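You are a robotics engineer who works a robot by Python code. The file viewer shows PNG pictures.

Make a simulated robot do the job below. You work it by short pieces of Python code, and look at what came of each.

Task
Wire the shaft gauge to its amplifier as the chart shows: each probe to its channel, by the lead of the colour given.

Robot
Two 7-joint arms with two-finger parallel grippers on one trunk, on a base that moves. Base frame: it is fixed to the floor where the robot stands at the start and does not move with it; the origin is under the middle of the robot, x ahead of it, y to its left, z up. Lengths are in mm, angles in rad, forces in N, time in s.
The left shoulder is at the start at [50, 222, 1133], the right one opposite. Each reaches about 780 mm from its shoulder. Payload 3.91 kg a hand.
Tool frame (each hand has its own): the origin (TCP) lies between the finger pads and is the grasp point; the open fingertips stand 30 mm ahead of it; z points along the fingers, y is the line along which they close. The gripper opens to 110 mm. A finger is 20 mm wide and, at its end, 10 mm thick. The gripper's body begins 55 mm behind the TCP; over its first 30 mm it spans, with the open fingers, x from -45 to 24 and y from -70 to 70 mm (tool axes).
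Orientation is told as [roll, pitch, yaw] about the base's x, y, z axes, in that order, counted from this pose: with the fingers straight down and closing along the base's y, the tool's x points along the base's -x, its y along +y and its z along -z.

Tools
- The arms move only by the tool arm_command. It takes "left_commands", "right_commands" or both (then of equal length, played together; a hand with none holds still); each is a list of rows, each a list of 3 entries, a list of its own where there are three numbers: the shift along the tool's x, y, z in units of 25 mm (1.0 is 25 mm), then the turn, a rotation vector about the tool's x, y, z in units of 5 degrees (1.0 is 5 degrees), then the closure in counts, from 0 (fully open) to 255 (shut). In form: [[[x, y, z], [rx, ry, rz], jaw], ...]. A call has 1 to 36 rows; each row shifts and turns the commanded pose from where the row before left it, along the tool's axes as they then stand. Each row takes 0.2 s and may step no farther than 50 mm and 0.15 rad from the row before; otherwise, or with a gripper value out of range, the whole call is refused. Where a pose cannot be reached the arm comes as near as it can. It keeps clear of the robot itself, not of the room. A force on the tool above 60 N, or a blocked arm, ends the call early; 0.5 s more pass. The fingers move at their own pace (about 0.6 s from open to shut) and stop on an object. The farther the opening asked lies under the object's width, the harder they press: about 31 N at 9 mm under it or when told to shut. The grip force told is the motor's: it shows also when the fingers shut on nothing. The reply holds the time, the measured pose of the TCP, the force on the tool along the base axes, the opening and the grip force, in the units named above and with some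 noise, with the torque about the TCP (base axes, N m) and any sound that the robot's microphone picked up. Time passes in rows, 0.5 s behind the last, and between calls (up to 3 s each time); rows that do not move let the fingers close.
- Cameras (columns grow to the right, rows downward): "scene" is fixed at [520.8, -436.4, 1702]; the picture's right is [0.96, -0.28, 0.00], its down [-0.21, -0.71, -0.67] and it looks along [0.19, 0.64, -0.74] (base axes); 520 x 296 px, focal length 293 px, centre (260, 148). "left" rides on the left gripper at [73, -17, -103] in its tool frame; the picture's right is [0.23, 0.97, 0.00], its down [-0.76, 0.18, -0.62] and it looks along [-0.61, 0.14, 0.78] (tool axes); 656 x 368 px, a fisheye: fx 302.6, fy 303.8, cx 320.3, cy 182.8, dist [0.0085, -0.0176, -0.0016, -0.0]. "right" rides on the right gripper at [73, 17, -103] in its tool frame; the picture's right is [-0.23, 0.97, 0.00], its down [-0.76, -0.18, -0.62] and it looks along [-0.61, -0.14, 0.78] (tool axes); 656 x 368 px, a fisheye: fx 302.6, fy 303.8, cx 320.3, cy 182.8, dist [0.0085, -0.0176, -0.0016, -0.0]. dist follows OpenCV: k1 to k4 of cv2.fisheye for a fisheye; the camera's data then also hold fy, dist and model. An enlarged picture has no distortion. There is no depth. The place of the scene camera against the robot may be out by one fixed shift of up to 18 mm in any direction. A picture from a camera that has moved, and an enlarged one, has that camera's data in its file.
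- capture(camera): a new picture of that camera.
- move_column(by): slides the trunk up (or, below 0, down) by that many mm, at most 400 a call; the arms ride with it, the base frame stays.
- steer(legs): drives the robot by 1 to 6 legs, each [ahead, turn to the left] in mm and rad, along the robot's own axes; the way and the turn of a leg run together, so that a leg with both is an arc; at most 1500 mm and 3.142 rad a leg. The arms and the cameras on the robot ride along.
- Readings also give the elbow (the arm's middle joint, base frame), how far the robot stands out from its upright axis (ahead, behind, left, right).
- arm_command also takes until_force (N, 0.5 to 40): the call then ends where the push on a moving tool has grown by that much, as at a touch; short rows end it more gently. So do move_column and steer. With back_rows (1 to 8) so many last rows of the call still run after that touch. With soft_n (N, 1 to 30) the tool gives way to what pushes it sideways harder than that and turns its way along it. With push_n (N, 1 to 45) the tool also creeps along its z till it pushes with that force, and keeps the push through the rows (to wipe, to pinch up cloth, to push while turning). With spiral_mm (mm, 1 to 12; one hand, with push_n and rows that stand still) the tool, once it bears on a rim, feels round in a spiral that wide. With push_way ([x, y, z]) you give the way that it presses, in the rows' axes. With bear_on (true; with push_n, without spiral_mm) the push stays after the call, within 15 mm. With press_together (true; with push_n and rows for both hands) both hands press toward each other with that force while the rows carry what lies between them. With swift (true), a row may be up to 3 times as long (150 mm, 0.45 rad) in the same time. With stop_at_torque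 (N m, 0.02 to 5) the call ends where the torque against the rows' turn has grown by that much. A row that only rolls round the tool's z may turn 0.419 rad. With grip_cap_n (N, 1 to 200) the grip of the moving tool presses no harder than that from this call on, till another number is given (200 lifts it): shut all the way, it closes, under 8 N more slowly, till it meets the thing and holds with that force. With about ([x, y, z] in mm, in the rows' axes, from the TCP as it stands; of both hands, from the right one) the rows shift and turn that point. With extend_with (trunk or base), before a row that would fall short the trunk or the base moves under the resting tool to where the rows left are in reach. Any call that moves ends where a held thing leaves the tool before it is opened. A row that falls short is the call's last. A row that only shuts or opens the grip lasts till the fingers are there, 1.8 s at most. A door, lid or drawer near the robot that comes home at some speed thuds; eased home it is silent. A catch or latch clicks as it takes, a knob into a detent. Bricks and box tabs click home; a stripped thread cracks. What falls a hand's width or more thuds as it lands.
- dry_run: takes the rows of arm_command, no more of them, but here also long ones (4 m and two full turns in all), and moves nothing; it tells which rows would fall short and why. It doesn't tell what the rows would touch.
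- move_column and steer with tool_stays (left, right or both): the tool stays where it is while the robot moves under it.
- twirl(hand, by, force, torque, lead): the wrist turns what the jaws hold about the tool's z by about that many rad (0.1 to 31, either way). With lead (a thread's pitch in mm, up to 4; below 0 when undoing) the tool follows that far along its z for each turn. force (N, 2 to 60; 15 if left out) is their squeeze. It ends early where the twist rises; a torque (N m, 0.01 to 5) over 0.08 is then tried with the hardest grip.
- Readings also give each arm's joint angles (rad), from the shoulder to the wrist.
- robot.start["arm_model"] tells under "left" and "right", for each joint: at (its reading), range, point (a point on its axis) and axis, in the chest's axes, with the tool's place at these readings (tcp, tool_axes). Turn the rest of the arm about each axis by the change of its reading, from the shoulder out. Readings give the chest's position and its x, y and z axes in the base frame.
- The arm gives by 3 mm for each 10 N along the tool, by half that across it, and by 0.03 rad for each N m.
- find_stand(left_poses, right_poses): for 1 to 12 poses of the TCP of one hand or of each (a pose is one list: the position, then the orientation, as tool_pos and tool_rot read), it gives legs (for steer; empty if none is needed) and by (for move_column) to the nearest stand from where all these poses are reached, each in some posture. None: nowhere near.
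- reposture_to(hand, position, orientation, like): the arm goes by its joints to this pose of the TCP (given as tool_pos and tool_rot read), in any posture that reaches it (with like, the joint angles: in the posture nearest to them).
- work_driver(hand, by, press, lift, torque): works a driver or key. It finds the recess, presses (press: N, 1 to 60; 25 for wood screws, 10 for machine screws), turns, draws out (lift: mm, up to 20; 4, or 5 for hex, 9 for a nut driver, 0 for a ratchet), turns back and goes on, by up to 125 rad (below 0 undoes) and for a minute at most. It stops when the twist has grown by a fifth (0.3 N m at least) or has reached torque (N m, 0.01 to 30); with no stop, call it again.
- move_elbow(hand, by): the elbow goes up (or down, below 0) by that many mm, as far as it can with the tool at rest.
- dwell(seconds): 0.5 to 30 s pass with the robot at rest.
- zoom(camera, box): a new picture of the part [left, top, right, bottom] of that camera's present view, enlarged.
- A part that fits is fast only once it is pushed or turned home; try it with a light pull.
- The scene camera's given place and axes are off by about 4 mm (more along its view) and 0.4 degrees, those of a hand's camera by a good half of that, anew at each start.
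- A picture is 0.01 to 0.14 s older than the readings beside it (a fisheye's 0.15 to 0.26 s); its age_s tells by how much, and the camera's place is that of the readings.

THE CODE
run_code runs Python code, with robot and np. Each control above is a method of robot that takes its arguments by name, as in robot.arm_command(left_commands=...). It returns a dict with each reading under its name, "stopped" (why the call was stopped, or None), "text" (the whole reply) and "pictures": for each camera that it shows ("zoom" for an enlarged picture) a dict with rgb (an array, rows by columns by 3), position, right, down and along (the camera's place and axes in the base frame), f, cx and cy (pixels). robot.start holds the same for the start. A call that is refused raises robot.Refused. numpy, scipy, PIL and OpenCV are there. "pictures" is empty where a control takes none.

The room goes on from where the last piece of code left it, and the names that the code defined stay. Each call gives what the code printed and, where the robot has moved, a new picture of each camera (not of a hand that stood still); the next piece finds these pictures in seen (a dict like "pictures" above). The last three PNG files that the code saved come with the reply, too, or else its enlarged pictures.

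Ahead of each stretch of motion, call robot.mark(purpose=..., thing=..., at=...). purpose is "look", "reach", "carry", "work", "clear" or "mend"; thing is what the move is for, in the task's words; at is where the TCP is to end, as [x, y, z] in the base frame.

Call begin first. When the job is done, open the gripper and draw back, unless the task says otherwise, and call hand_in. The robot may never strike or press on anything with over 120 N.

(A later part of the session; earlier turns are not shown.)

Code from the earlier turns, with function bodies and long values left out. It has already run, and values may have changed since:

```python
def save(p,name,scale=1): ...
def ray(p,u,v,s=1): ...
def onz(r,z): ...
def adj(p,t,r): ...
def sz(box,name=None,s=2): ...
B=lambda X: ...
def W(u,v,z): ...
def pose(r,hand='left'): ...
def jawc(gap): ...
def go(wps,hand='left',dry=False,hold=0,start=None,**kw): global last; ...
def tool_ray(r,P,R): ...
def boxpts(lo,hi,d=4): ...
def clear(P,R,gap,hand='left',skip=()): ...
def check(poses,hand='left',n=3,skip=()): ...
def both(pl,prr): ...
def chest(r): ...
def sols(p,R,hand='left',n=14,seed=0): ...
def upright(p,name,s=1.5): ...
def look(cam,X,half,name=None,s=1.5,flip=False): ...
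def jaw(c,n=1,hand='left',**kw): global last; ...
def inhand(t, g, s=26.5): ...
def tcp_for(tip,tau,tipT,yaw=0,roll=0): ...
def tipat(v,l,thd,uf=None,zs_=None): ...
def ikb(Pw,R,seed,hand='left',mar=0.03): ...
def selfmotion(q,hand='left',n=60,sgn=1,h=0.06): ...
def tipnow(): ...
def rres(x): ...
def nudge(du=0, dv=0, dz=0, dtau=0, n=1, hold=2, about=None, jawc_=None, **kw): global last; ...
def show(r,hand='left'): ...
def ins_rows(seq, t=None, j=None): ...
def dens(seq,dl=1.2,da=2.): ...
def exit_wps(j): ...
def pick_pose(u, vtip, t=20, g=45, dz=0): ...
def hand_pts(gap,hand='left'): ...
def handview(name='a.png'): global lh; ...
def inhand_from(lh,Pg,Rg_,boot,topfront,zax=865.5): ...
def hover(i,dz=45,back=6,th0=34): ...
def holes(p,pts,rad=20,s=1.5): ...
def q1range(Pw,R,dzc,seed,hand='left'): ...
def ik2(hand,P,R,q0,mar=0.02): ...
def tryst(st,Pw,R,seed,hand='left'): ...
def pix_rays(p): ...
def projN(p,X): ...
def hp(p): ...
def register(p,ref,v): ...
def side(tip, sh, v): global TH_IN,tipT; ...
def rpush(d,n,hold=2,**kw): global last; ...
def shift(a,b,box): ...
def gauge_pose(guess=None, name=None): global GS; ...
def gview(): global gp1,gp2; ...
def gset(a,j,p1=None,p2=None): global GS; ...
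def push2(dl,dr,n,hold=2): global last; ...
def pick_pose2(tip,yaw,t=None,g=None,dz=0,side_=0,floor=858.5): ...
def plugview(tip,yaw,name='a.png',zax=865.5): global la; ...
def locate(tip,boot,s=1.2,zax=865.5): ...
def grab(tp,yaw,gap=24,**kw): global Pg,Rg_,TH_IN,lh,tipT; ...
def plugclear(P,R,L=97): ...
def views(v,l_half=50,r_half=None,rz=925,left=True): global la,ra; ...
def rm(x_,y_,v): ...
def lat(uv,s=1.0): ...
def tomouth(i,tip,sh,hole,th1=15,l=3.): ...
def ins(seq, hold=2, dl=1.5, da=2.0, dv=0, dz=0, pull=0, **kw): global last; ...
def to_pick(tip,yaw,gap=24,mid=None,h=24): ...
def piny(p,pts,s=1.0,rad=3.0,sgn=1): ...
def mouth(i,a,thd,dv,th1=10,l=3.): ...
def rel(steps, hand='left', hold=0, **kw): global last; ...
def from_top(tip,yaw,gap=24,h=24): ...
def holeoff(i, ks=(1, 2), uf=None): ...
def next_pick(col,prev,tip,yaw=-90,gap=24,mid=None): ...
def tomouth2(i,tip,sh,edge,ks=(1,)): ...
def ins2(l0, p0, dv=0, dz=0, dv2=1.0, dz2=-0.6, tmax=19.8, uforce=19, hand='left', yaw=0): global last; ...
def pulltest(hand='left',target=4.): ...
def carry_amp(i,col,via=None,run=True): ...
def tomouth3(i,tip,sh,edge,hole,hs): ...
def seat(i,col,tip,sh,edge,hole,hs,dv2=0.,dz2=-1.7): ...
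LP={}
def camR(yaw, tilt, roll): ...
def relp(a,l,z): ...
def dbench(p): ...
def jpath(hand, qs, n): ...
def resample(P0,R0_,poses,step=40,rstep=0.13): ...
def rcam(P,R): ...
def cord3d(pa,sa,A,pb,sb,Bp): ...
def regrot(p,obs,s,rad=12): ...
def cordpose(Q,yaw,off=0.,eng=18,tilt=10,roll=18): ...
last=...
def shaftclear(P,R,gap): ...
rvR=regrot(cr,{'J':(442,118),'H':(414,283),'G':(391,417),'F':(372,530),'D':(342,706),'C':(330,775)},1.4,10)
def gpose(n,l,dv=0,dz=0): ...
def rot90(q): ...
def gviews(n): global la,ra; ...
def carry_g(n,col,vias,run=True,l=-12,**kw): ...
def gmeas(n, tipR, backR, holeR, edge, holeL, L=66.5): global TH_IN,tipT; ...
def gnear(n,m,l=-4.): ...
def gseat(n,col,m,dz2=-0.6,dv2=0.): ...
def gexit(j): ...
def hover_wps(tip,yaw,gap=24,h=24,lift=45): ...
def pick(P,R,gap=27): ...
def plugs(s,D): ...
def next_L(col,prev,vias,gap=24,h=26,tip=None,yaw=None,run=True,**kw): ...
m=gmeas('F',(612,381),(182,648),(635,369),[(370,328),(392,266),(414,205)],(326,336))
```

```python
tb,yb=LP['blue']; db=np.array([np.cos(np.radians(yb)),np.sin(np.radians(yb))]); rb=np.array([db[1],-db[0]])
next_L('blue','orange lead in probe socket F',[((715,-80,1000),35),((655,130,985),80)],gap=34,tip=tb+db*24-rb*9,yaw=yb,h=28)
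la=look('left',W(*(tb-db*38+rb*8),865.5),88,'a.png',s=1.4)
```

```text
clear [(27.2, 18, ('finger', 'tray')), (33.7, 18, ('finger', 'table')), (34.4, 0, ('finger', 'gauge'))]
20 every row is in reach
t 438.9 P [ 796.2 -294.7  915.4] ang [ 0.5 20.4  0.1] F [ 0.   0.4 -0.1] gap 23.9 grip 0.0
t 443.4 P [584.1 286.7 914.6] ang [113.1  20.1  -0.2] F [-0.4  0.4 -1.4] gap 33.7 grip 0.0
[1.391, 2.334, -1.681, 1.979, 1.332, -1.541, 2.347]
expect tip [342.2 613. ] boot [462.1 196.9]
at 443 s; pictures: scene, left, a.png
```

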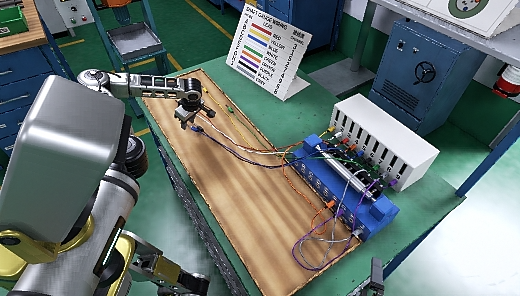

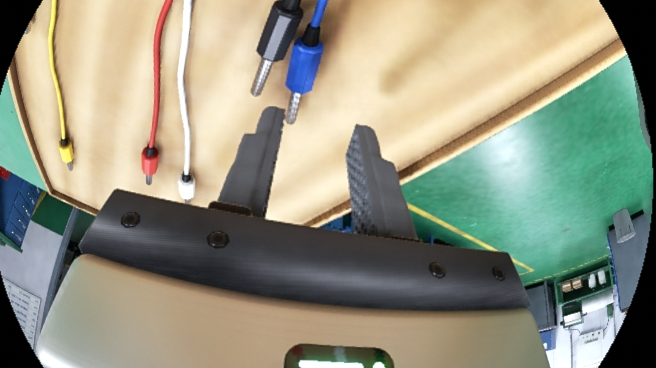

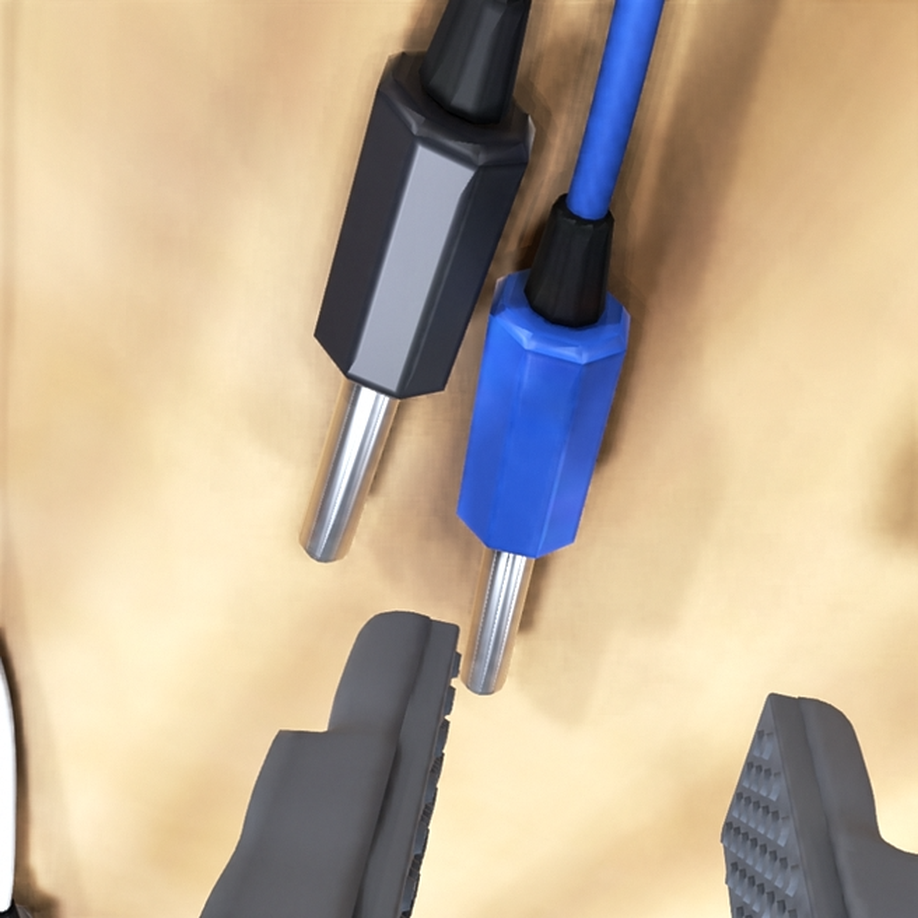

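```python
tb,yb=locate((483,683),(589,207),s=1.4); db=np.array([np.cos(np.radians(yb)),np.sin(np.radians(yb))]); rb=np.array([db[1],-db[0]])
for p in [(325,549),(374,385),(465,100)]:
    x=B(onz(ray(la,*p,1.4),865.5))[:2]-tb; print(p,round(x@db,1),round(x@rb,1))
def at(al,lt,dz=0): return pick_pose2(tb+db*(al+46)+rb*lt,yb,dz=dz)
P,R=pose(last); x=B(P)[:2]-B(at(-46,0)[0])[:2]; print('hand now: along',round(x@db-46,1),'lat',round(x@rb,1))
```

```text
tip [586.  318.9] yaw 112.0 len 66.4
(325, 549) -17.7 22.5
(374, 385) -42.3 18.4
(465, 100) -73.0 12.9
hand now: along -20.2 lat -13.8
at 443 s; pictures: none, as the robot has not moved
```

```python
robot.mark(purpose='reach',thing='blue lead, gauge end (easing the black plug aside)',at=list(at(-46,0)[0]))
j=jawc(34)
w=[(*at(-18,-11.5,16),j),(*at(-18,-11.5,2.5),j),(*at(-22,8,2.5),j),(*at(-34,3,2.5),jawc(27)),(*at(-46,0.5,2.5),jawc(22))]
go(w,step=6,blend=2,until_force=4,hold=1)
plugview(tb,yb)
```

```text
t 446.7 P [605.2 269.3 896.3] ang [112.   20.   -0.2] F [ 0.  -0.2  0.3] gap 22.7 grip 0.2
expect tip [336.6 593.9] boot [467.4 189.1]
at 447 s; pictures: scene, left, a.png
```

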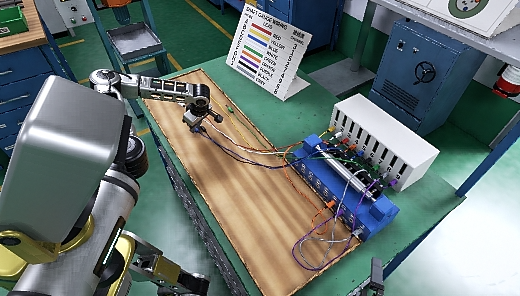

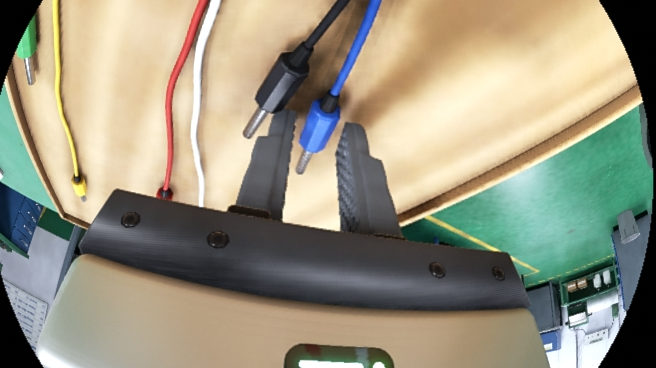

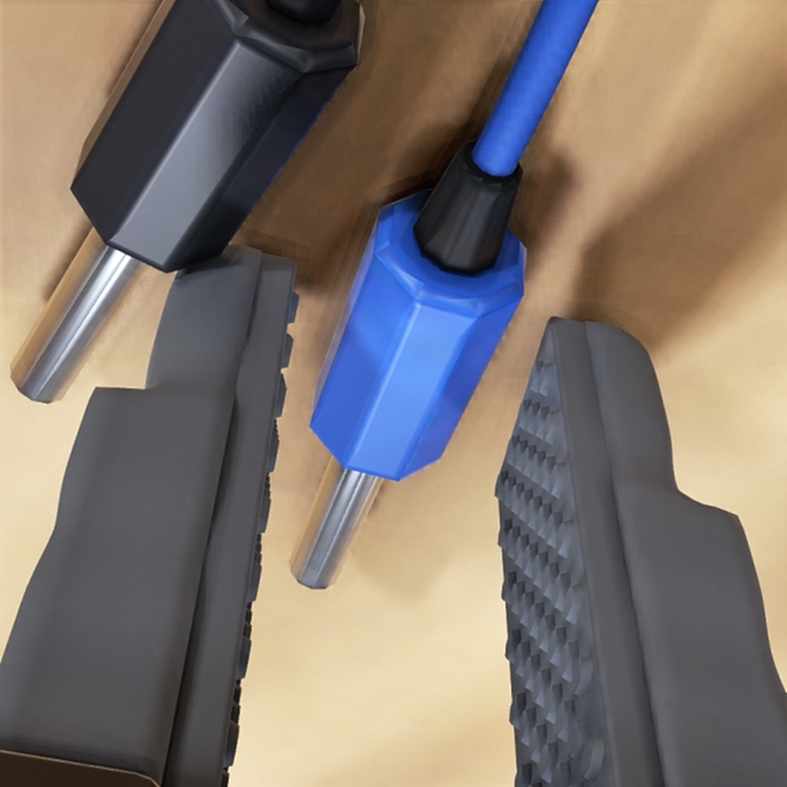

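```python
tp,yw=locate((312,577),(497,160))
grab(tp,yw,gap=22); save(lh,'g.png',0.8); s2=sz([225,120,345,215],'c.png',2)
cr=look('right',W(790,-170,900),55,None); cr=rot90(adj(cr,np.zeros(3),rvR)); save(cr,'b.png',1.3)
```

```text
tip [590.4 316.4] yaw 107.7 len 68.3
t 447.9 P [607.7 261.1 894.5] ang [107.8  19.9   0.1] F [-1.   0.8 -0.8] gap 22.7 grip 0.1
t 449.6 P [608.9 265.3 889.8] ang [107.4  19.9   0.2] F [ 0.6 -0.1  0.3] gap 22.7 grip 0.1
    ["stopped in row 6 (left hand): the force on the tool changed by as much as was asked; the commanded pose now lies on the row's line, as far along as the tool got"]
t 450.4 P [608.9 265.3 889.9] ang [107.4  19.9   0.2] F [-0.2  0.3 -0.3] gap 12.9 grip 30.8
tipT [-42.7   0.   41.5] 19.93893127055264
at 450 s; pictures: scene, left, g.png, c.png, b.png
```

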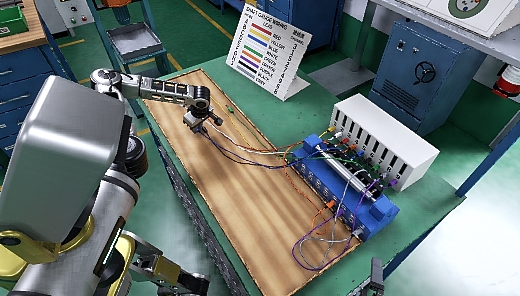

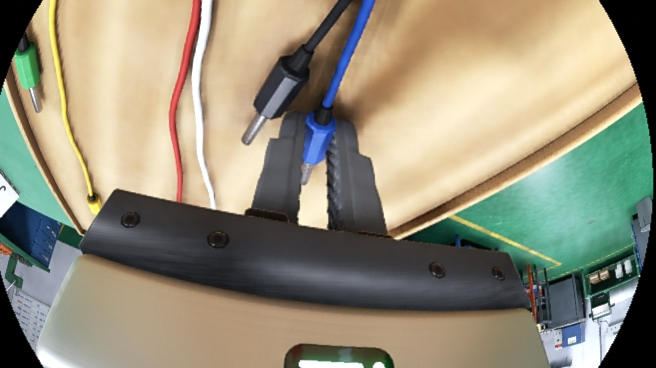

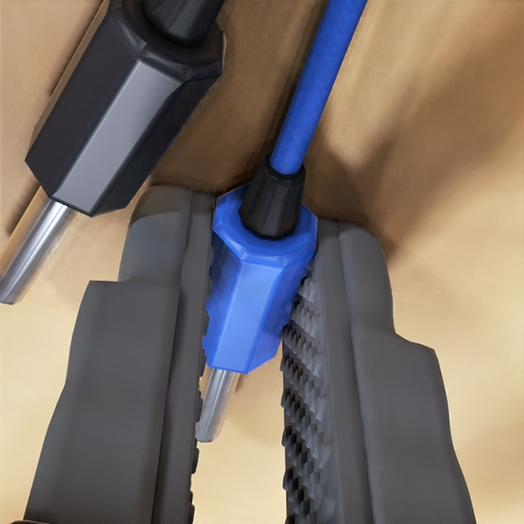

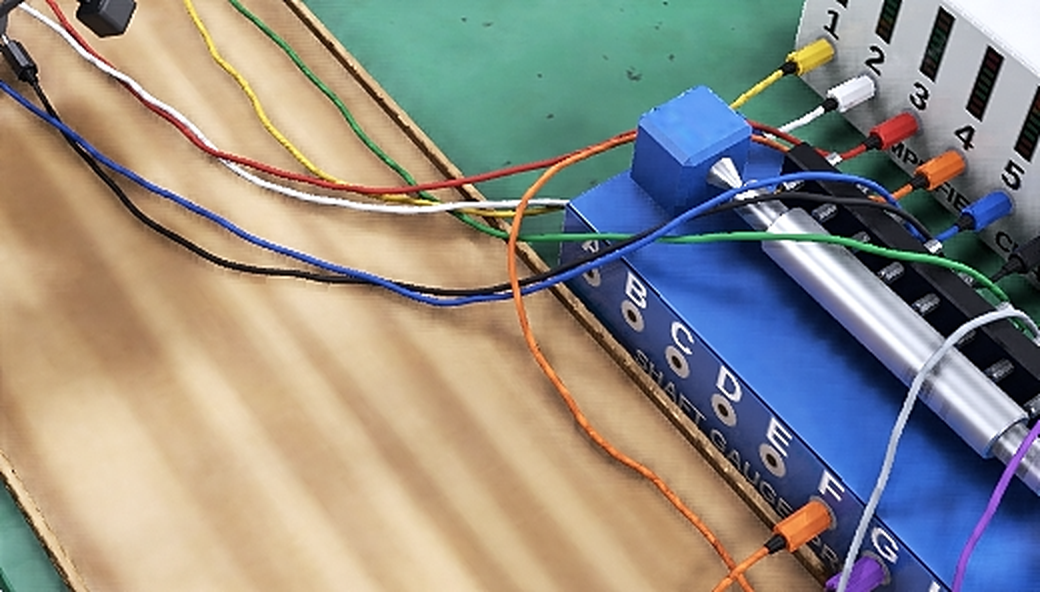

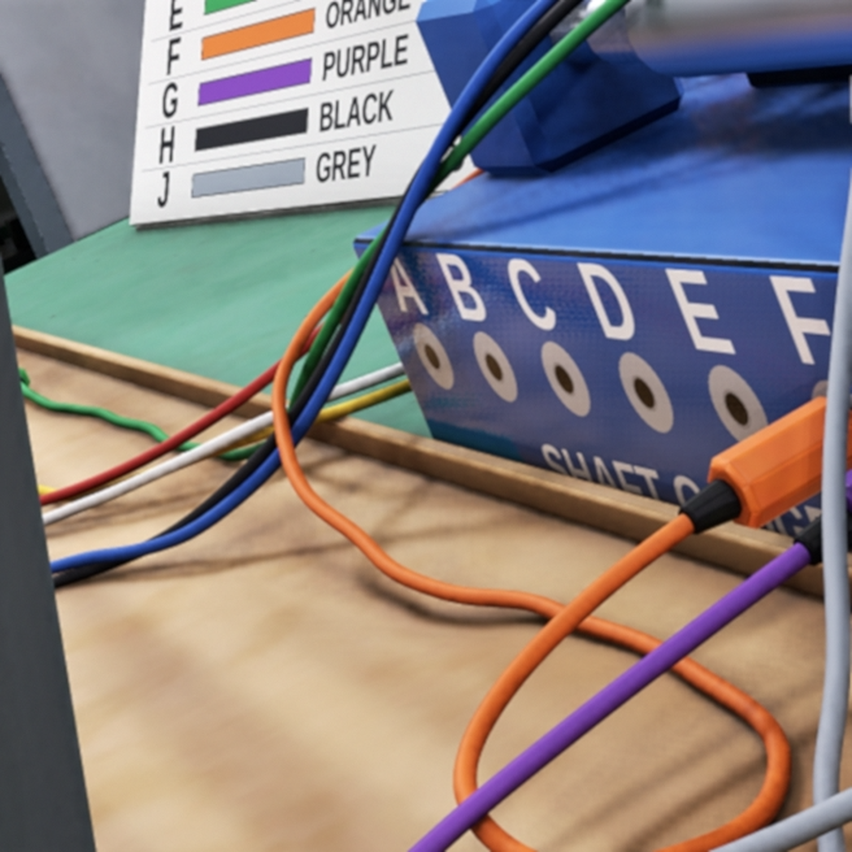

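```python
carry_g('C','blue',[((600,170,965),85),((600,-50,955),42),((690,-170,928),8)],l=-11,step=42)
```

```text
clear [(24.3, 16, ('finger', 'tray')), (30.8, 16, ('finger', 'table')), (42.4, 16, ('finger', 'rimB'))]
21 every row is in reach
t 454.7 P [ 751.3 -182.7  915. ] ang [ 0.3 20.1  0.1] F [-0.4  0.2 -0.5] gap 12.9 grip 31.0
[1.332, 1.084, -1.41, 1.789, 1.105, -1.491, 1.422] tip [ 805.7 -182.3  890.7]
expect right: hole [611. 386.] tip [554. 422.] | left hole [333. 311.]
at 455 s; pictures: scene, left, a.png, b.png
```

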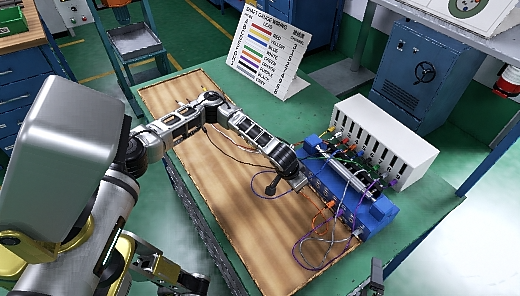

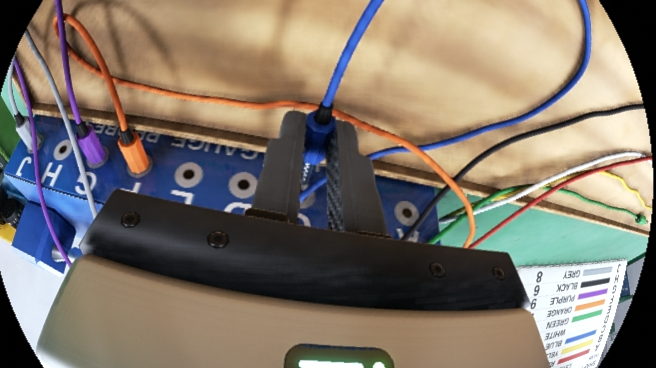

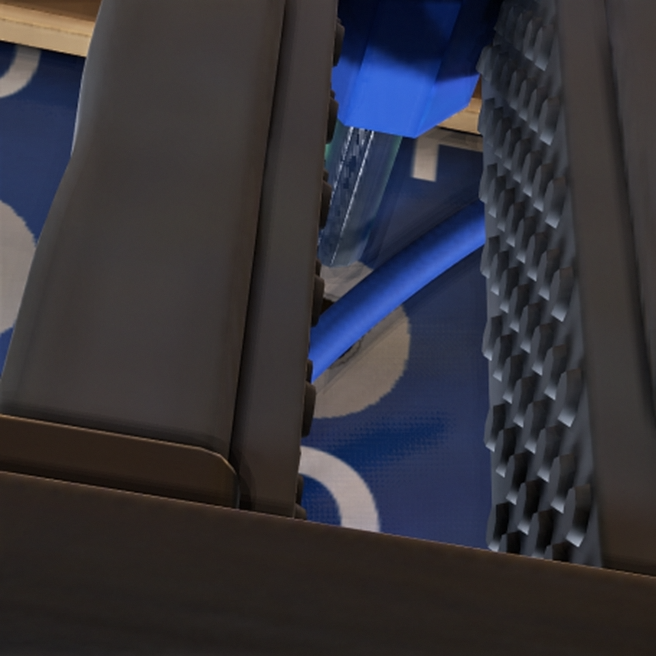

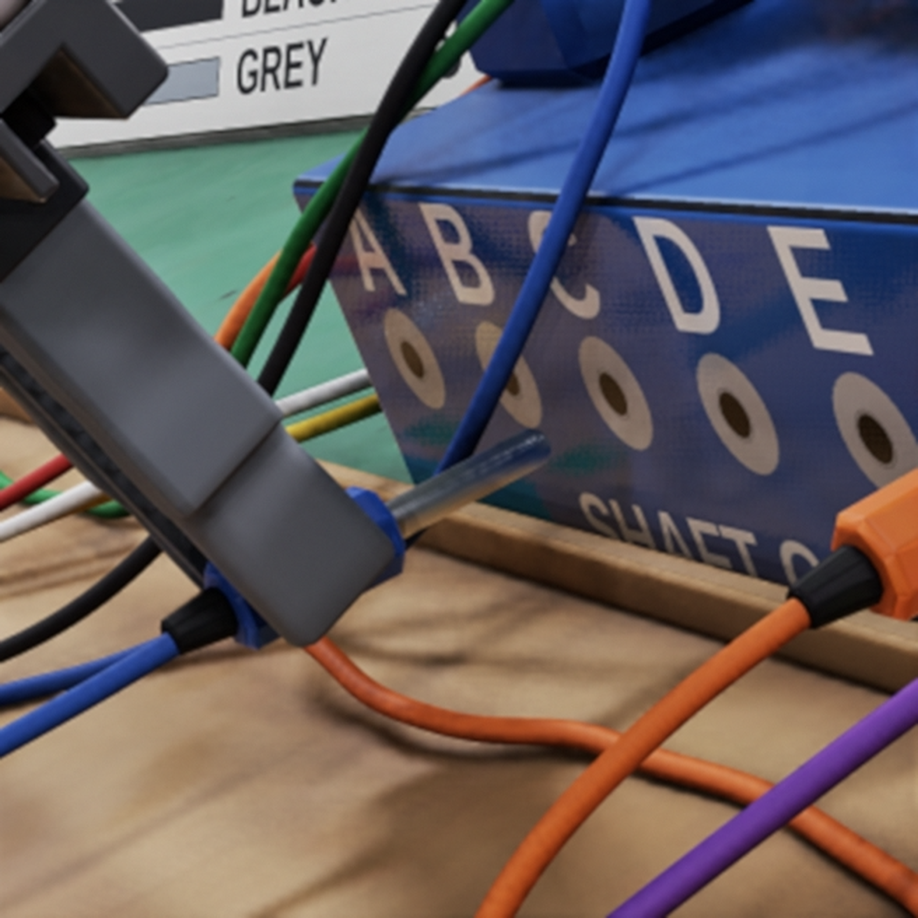

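```python
m=gmeas('C',(538,443),(170,637),(613,392),[(360,255),(381,195),(402,138)],(323,332))
gnear('C',m,l=-5)
```

```text
hole L [ 822.4 -181.8  891. ] R [ 817.8 -179.5  889.3] len 65.8 | l0 -15.7 pitch 2.0 dv 2.1 dz 1.0 tipT [-43.6   0.   42. ] t 22.0
t 455.9 P [ 761.8 -179.8  914.9] ang [ 0.3 22.2  0.2] F [-0.5  0.6 -0.8] gap 12.9 grip 31.2
   tip [ 818.  -179.4  892.5] T [-0.02, 0.02, -0.01]
expect right: hole [610. 386.] tip [605. 373.] | left hole [334. 312.]
at 456 s; pictures: scene, left, a.png, b.png
```

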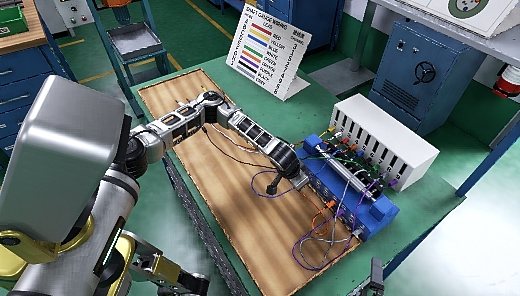

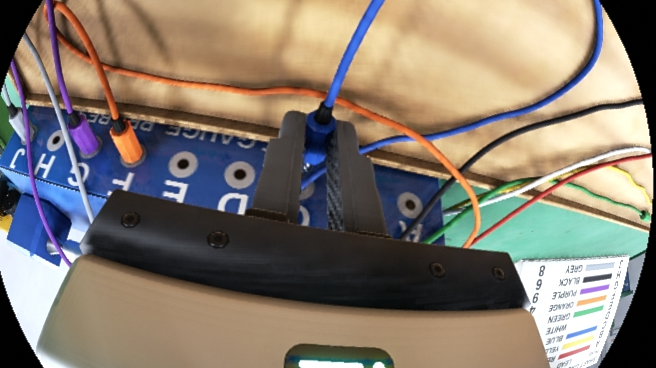

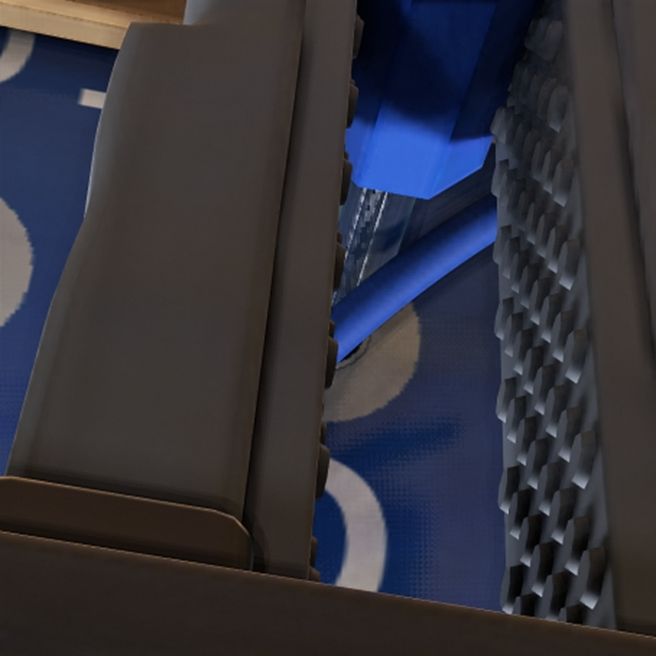

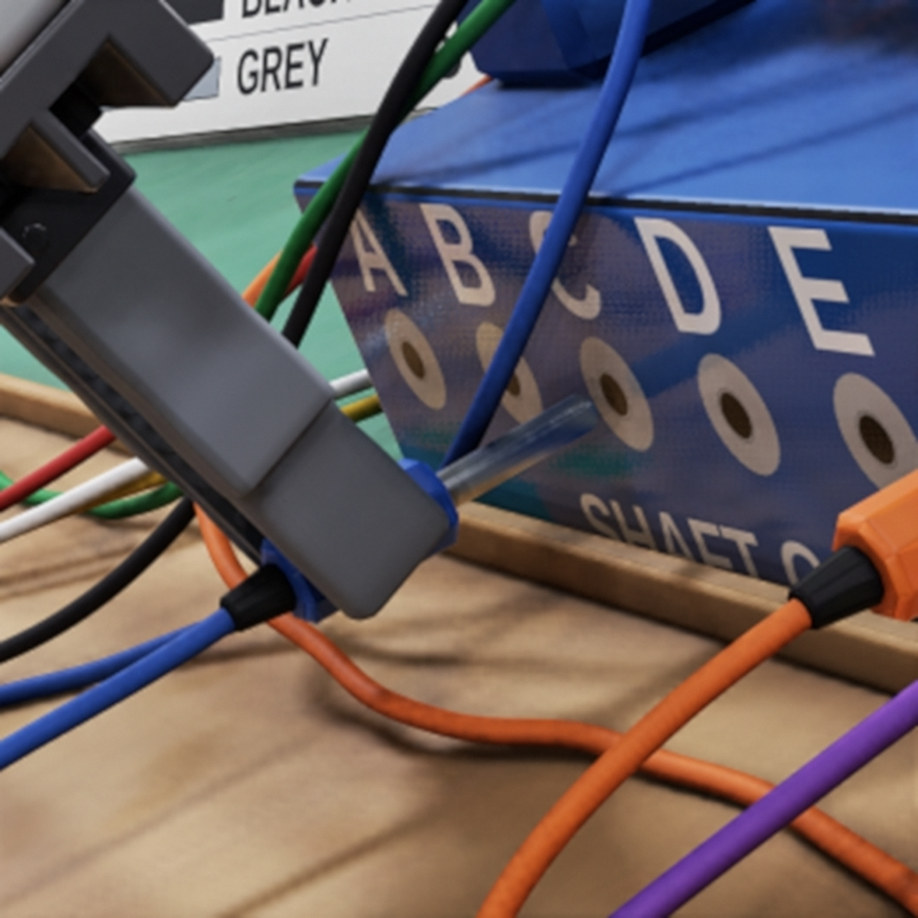

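```python
m=gmeas('C',(586,407),(229,613),(614,393),[(413,200),(403,230),(395,252)],(332,334))
if abs(m[2])<2.5 and abs(m[3])<2.5: gseat('C','blue',m,dz2=-0.2)
s1=sz([175,108,265,168],'c.png',2)
```

```text
hole L [ 822.1 -181.   891. ] R [ 817.8 -179.9  889.2] len 66.0 | l0 -5.3 pitch -0.2 dv 0.1 dz -0.3 tipT [-42.1   0.   42.6] t 22.0
t 461.6 P [ 795.8 -180.7  914.8] ang [ 0.3 21.5 -0.1] F [-4.   0.8  4.6] gap 12.9 grip 30.8
    ['heard: snap', "stopped in row 26 (left hand): the force on the tool changed by as much as was asked; the commanded pose now lies on the row's line, as far along as the tool got"]
   T [0.02, 0.12, 0.03] 27
t 462.5 P [ 795.4 -180.7  914.3] ang [ 0.3 22.4  0. ] F [ 4.8 -0.7  4.3] gap 12.9 grip 30.6
   T [-0.01, 0.08, -0.04]
expect right: hole [611. 385.] tip [780. 288.] | left hole [330. 320.]
at 463 s; pictures: scene, left, a.png, b.png, c.png
```

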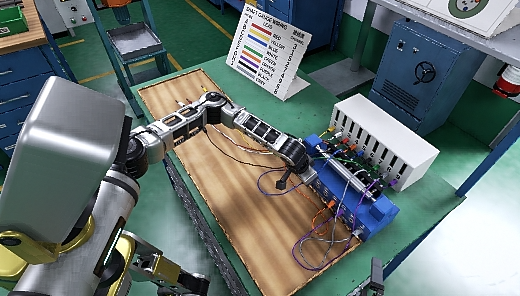

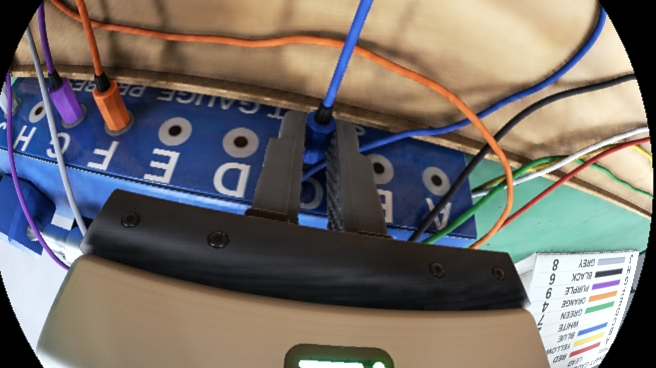

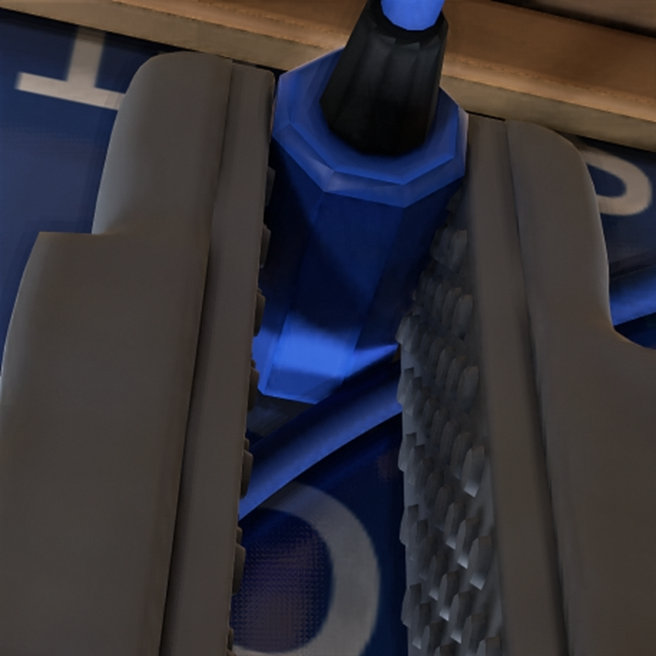

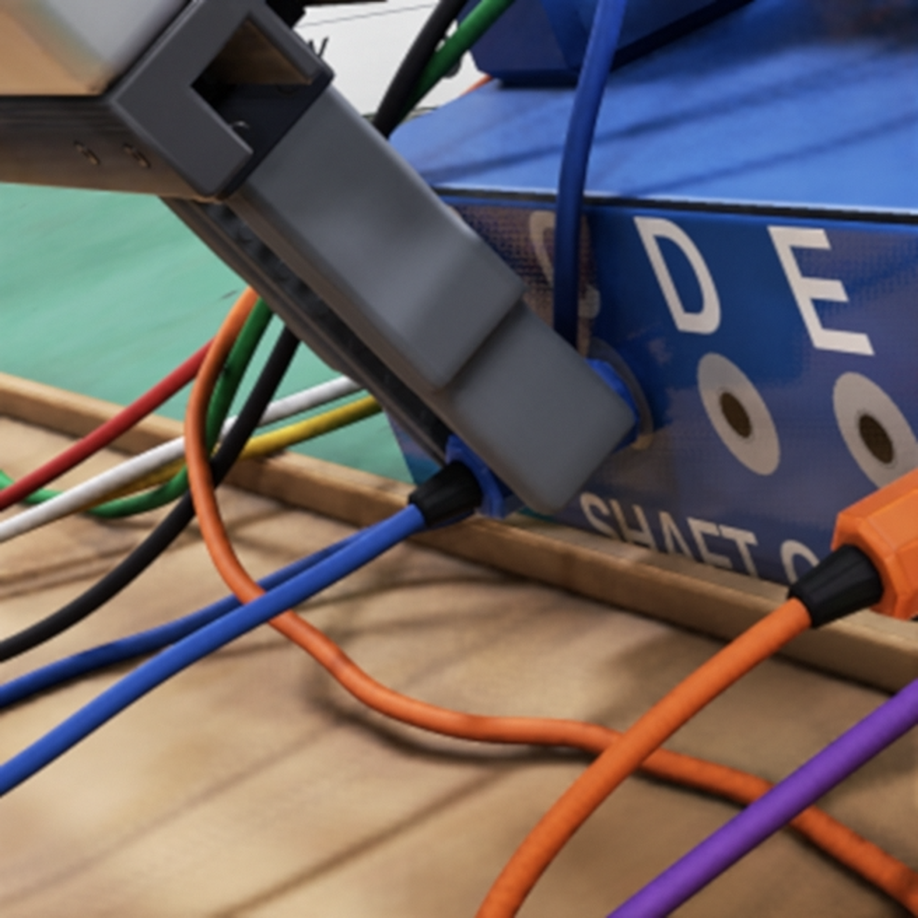

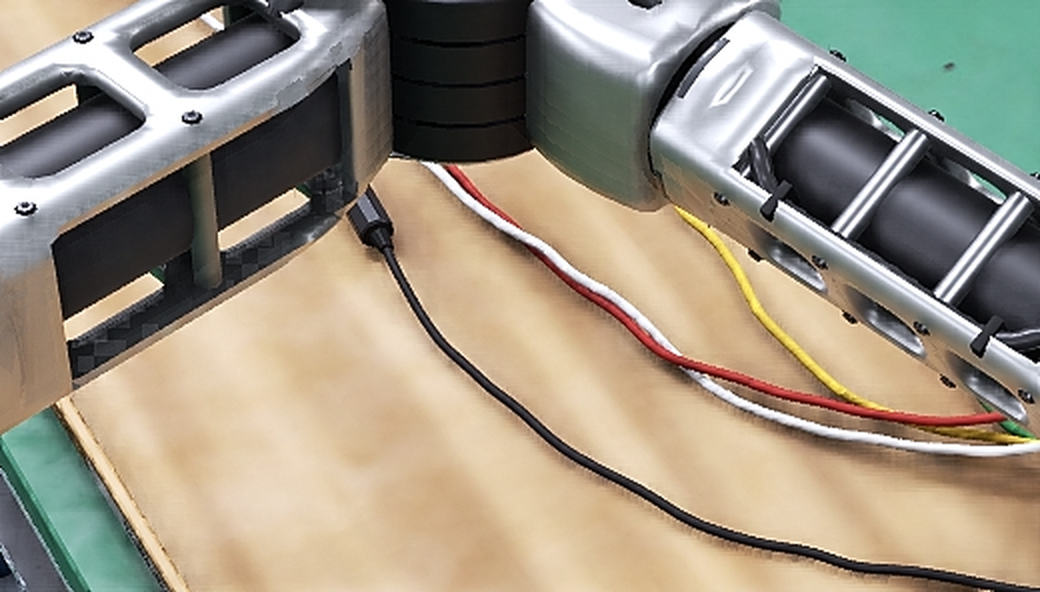

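```python
e=B(onz(ray(s1,388,252,2),865.5))[:2]; f_=B(onz(ray(s1,361,201,2),865.5))[:2]; d_=(f_-e)/np.linalg.norm(f_-e); print(e,f_,np.degrees(np.arctan2(d_[1],d_[0])))
print(B(onz(ray(lh,8,290,0.8),865.5)),B(onz(ray(lh,52,207,0.8),865.5)))
LP['black']=(e+66.5*d_,np.degrees(np.arctan2(d_[1],d_[0])))
next_L('black','blue lead in probe socket C',[((700,20,1000),45)],gap=24)
```

```text
[628.5 228.4] [632.6 261.2] 82.97368884214418
[636.4 298.8 865.5] [636.8 277.9 865.5]
clear [(25.2, 14, ('finger', 'tray')), (30.6, 0, ('finger', 'gauge')), (31.7, 14, ('finger', 'table'))]
16 every row is in reach
t 463.5 P [ 795.4 -180.6  914.3] ang [ 0.3 22.1 -0. ] F [-0.1  0.3 -0.7] gap 23.9 grip 0.1
t 467.2 P [626.5 240.4 912.5] ang [83.1 20.  -0.2] F [-0.3  0.3  0.4] gap 23.9 grip 0.0
[1.452, 2.246, -1.703, 2.065, 1.206, -1.48, 2.023]
expect tip [344.  612.8] boot [463.4 195. ]
at 467 s; pictures: scene, left, a.png
```

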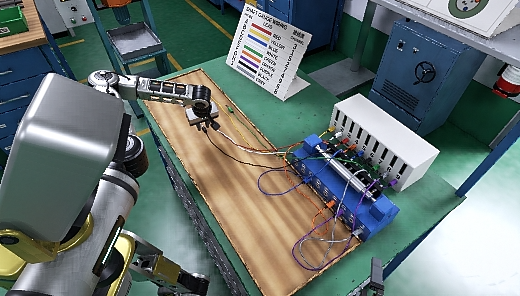

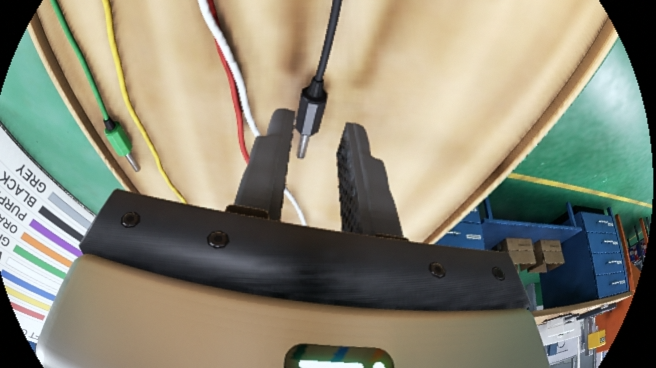

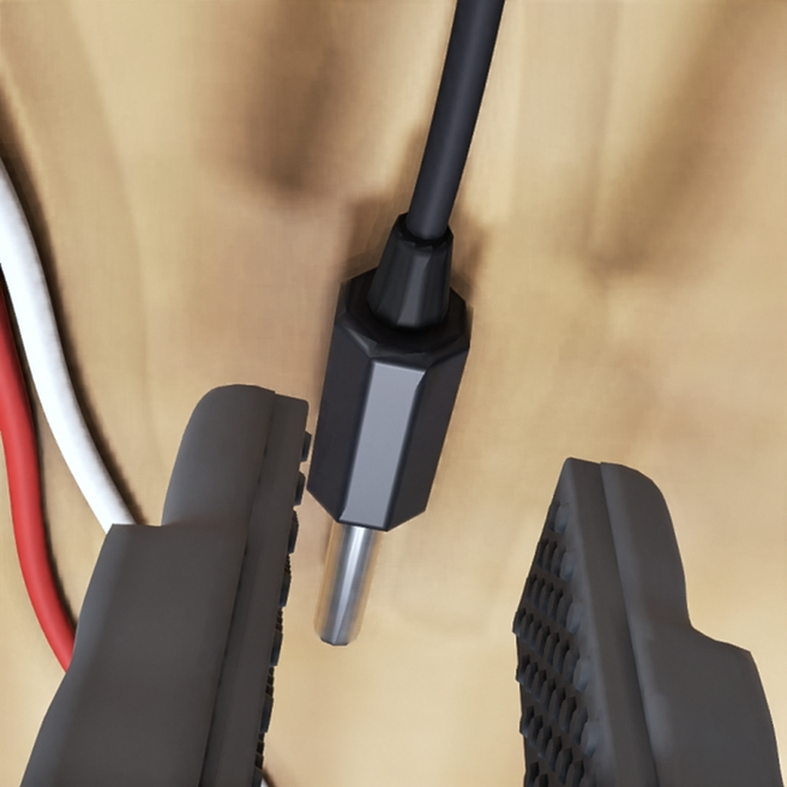

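```python
tp,yw=locate((335,636),(428,226))
grab(tp,yw,gap=24); save(lh,'g.png',0.8); s2=sz([280,160,400,270],'c.png',2)
cr=look('right',W(785,-365,900),70,None); cr=rot90(adj(cr,np.zeros(3),rvR)); save(cr,'b.png',1.3)
```

```text
tip [637.2 298.7] yaw 84.8 len 68.1
t 468.3 P [631.8 244.1 896.8] ang [84.9 19.9 -0.1] F [-0.6 -0.3  0.6] gap 23.9 grip 0.0
t 470.4 P [631.7 243.4 890.3] ang [84.9 19.9 -0.1] F [-0.3 -0.6 -0.6] gap 23.9 grip 0.1
    ["stopped in row 7 (left hand): the force on the tool changed by as much as was asked; the commanded pose now lies on the row's line, as far along as the tool got"]
t 471.1 P [631.6 243.4 890.3] ang [84.9 19.9 -0.1] F [-0.3  0.1  0.3] gap 12.8 grip 30.5
tipT [-43.8   0.   42.3] 19.93893127055264
at 471 s; pictures: scene, left, g.png, c.png, b.png
```

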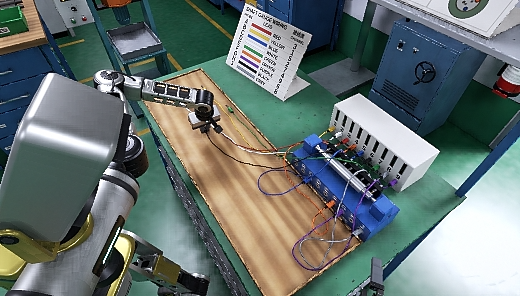

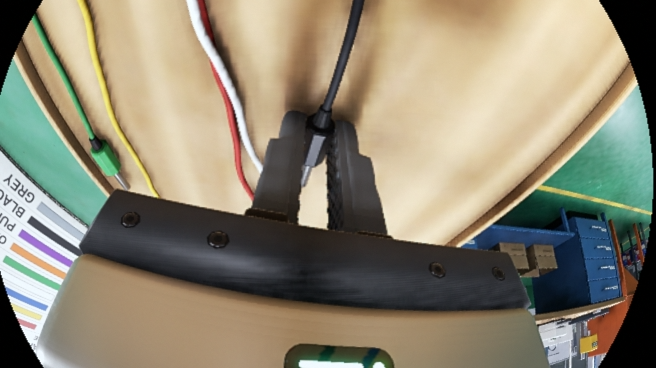

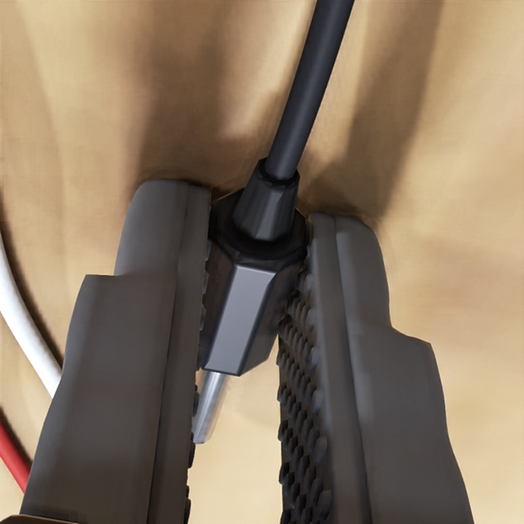

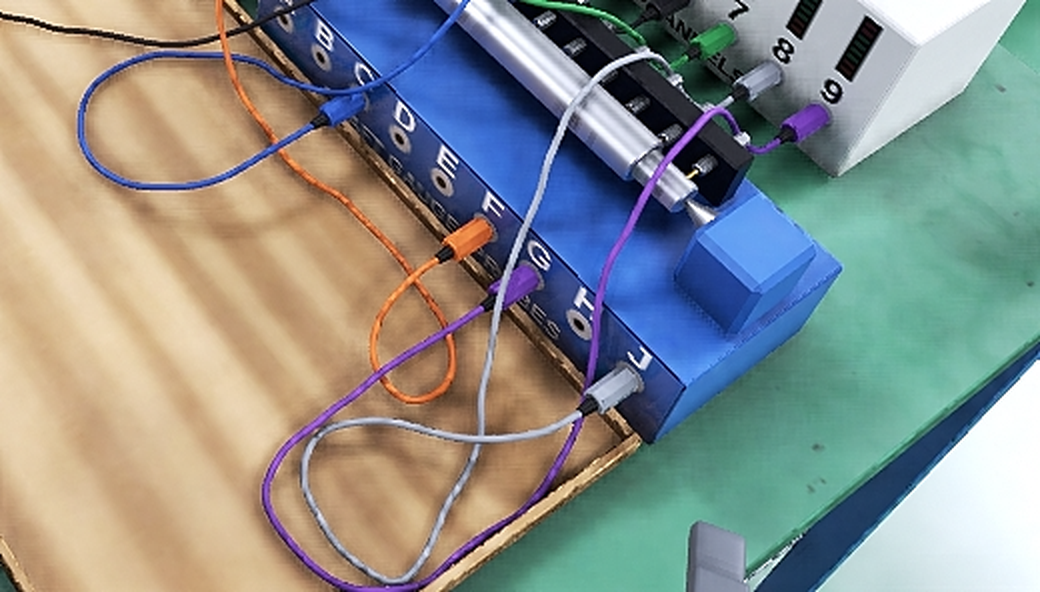

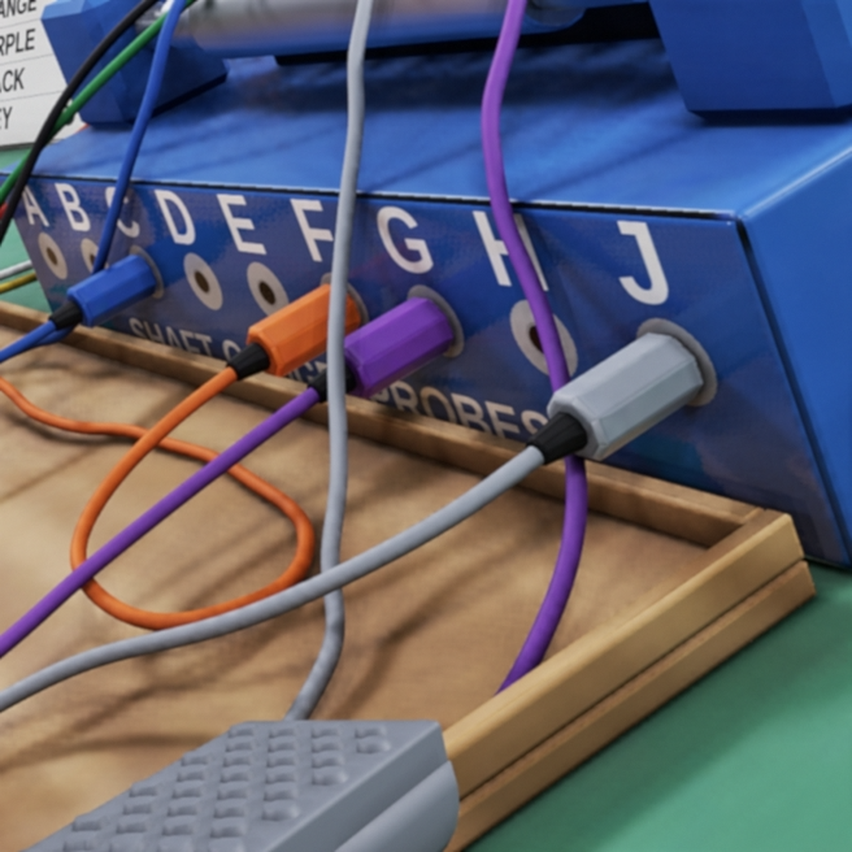

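```python
hb=B(gpose('H',-11)[0])
carry_g('H','black',[((615,130,965),72),((635,-110,965),38),((712,-330,960),6),((hb[0]-3,hb[1]-1,948),0.4)],l=-11,step=40,blend=24)
```

```text
clear [(24.7, 17, ('finger', 'tray')), (31.2, 17, ('finger', 'table')), (42.5, 17, ('finger', 'rimB'))]
22 every row is in reach
t 475.6 P [ 754.7 -374.4  912.2] ang [ 0.4 19.9  0.5] F [-0.2  0.3 -0.7] gap 12.8 grip 31.1
[1.464, 0.438, -1.51, 1.133, 1.133, -1.494, 1.419] tip [ 810.3 -373.7  887.4]
expect right: hole [603. 347.] tip [577. 405.] | left hole [334. 310.]
at 476 s; pictures: scene, left, a.png, b.png
```

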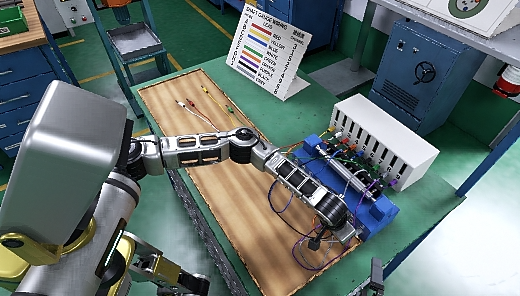

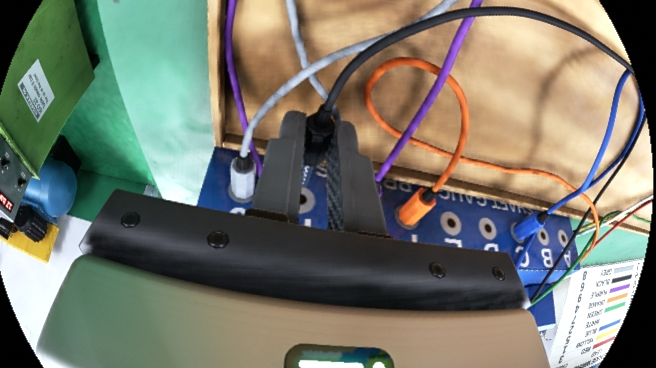

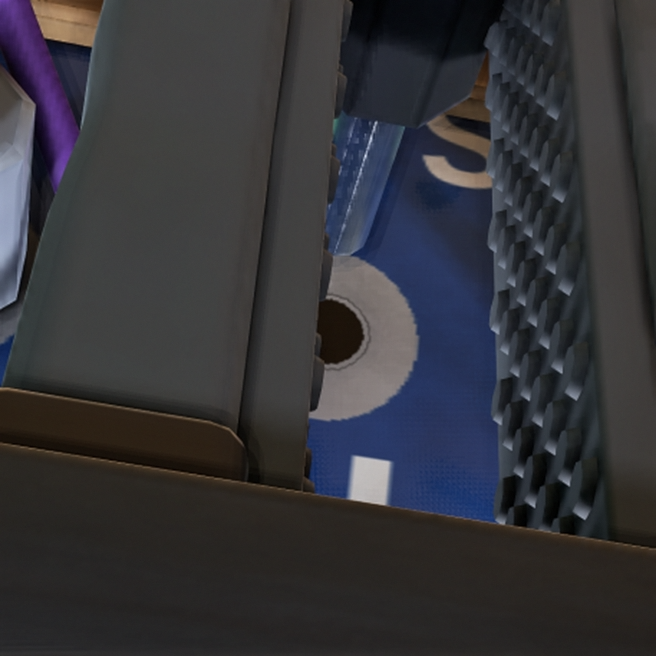

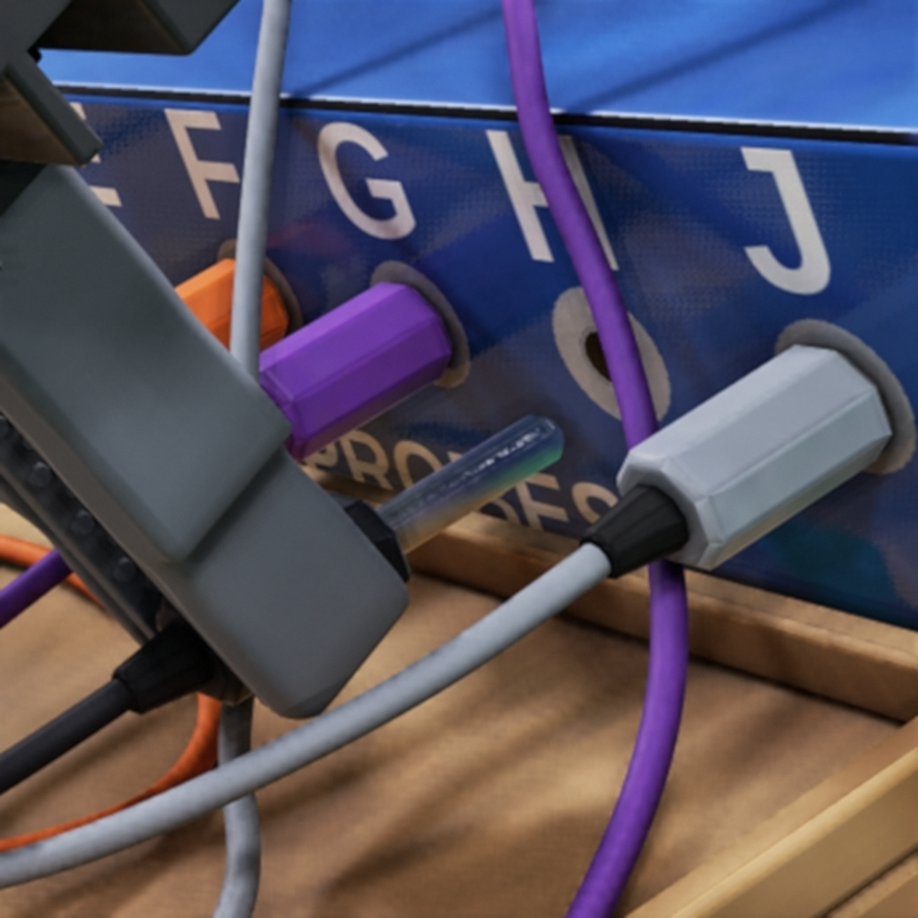

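```python
m=gmeas('H',(549,432),(124,692),(608,357),[(364,244),(384,185),(404,128)],(334,332))
gnear('H',m)
```

```text
hole L [ 823.8 -370.6  891. ] R [ 819.2 -370.7  889. ] len 66.4 | l0 -13.9 pitch 1.8 dv 2.7 dz 3.1 tipT [-43.7   0.   41.2] t 21.8
t 476.8 P [ 763.1 -369.3  914. ] ang [ 0.4 21.6  0.1] F [-0.8 -0.4 -0.5] gap 12.8 grip 31.5
   tip [ 818.8 -368.8  891.7] T [0.0, 0.0, -0.02]
expect right: hole [603. 347.] tip [588. 338.] | left hole [334. 312.]
at 477 s; pictures: scene, left, a.png, b.png
```

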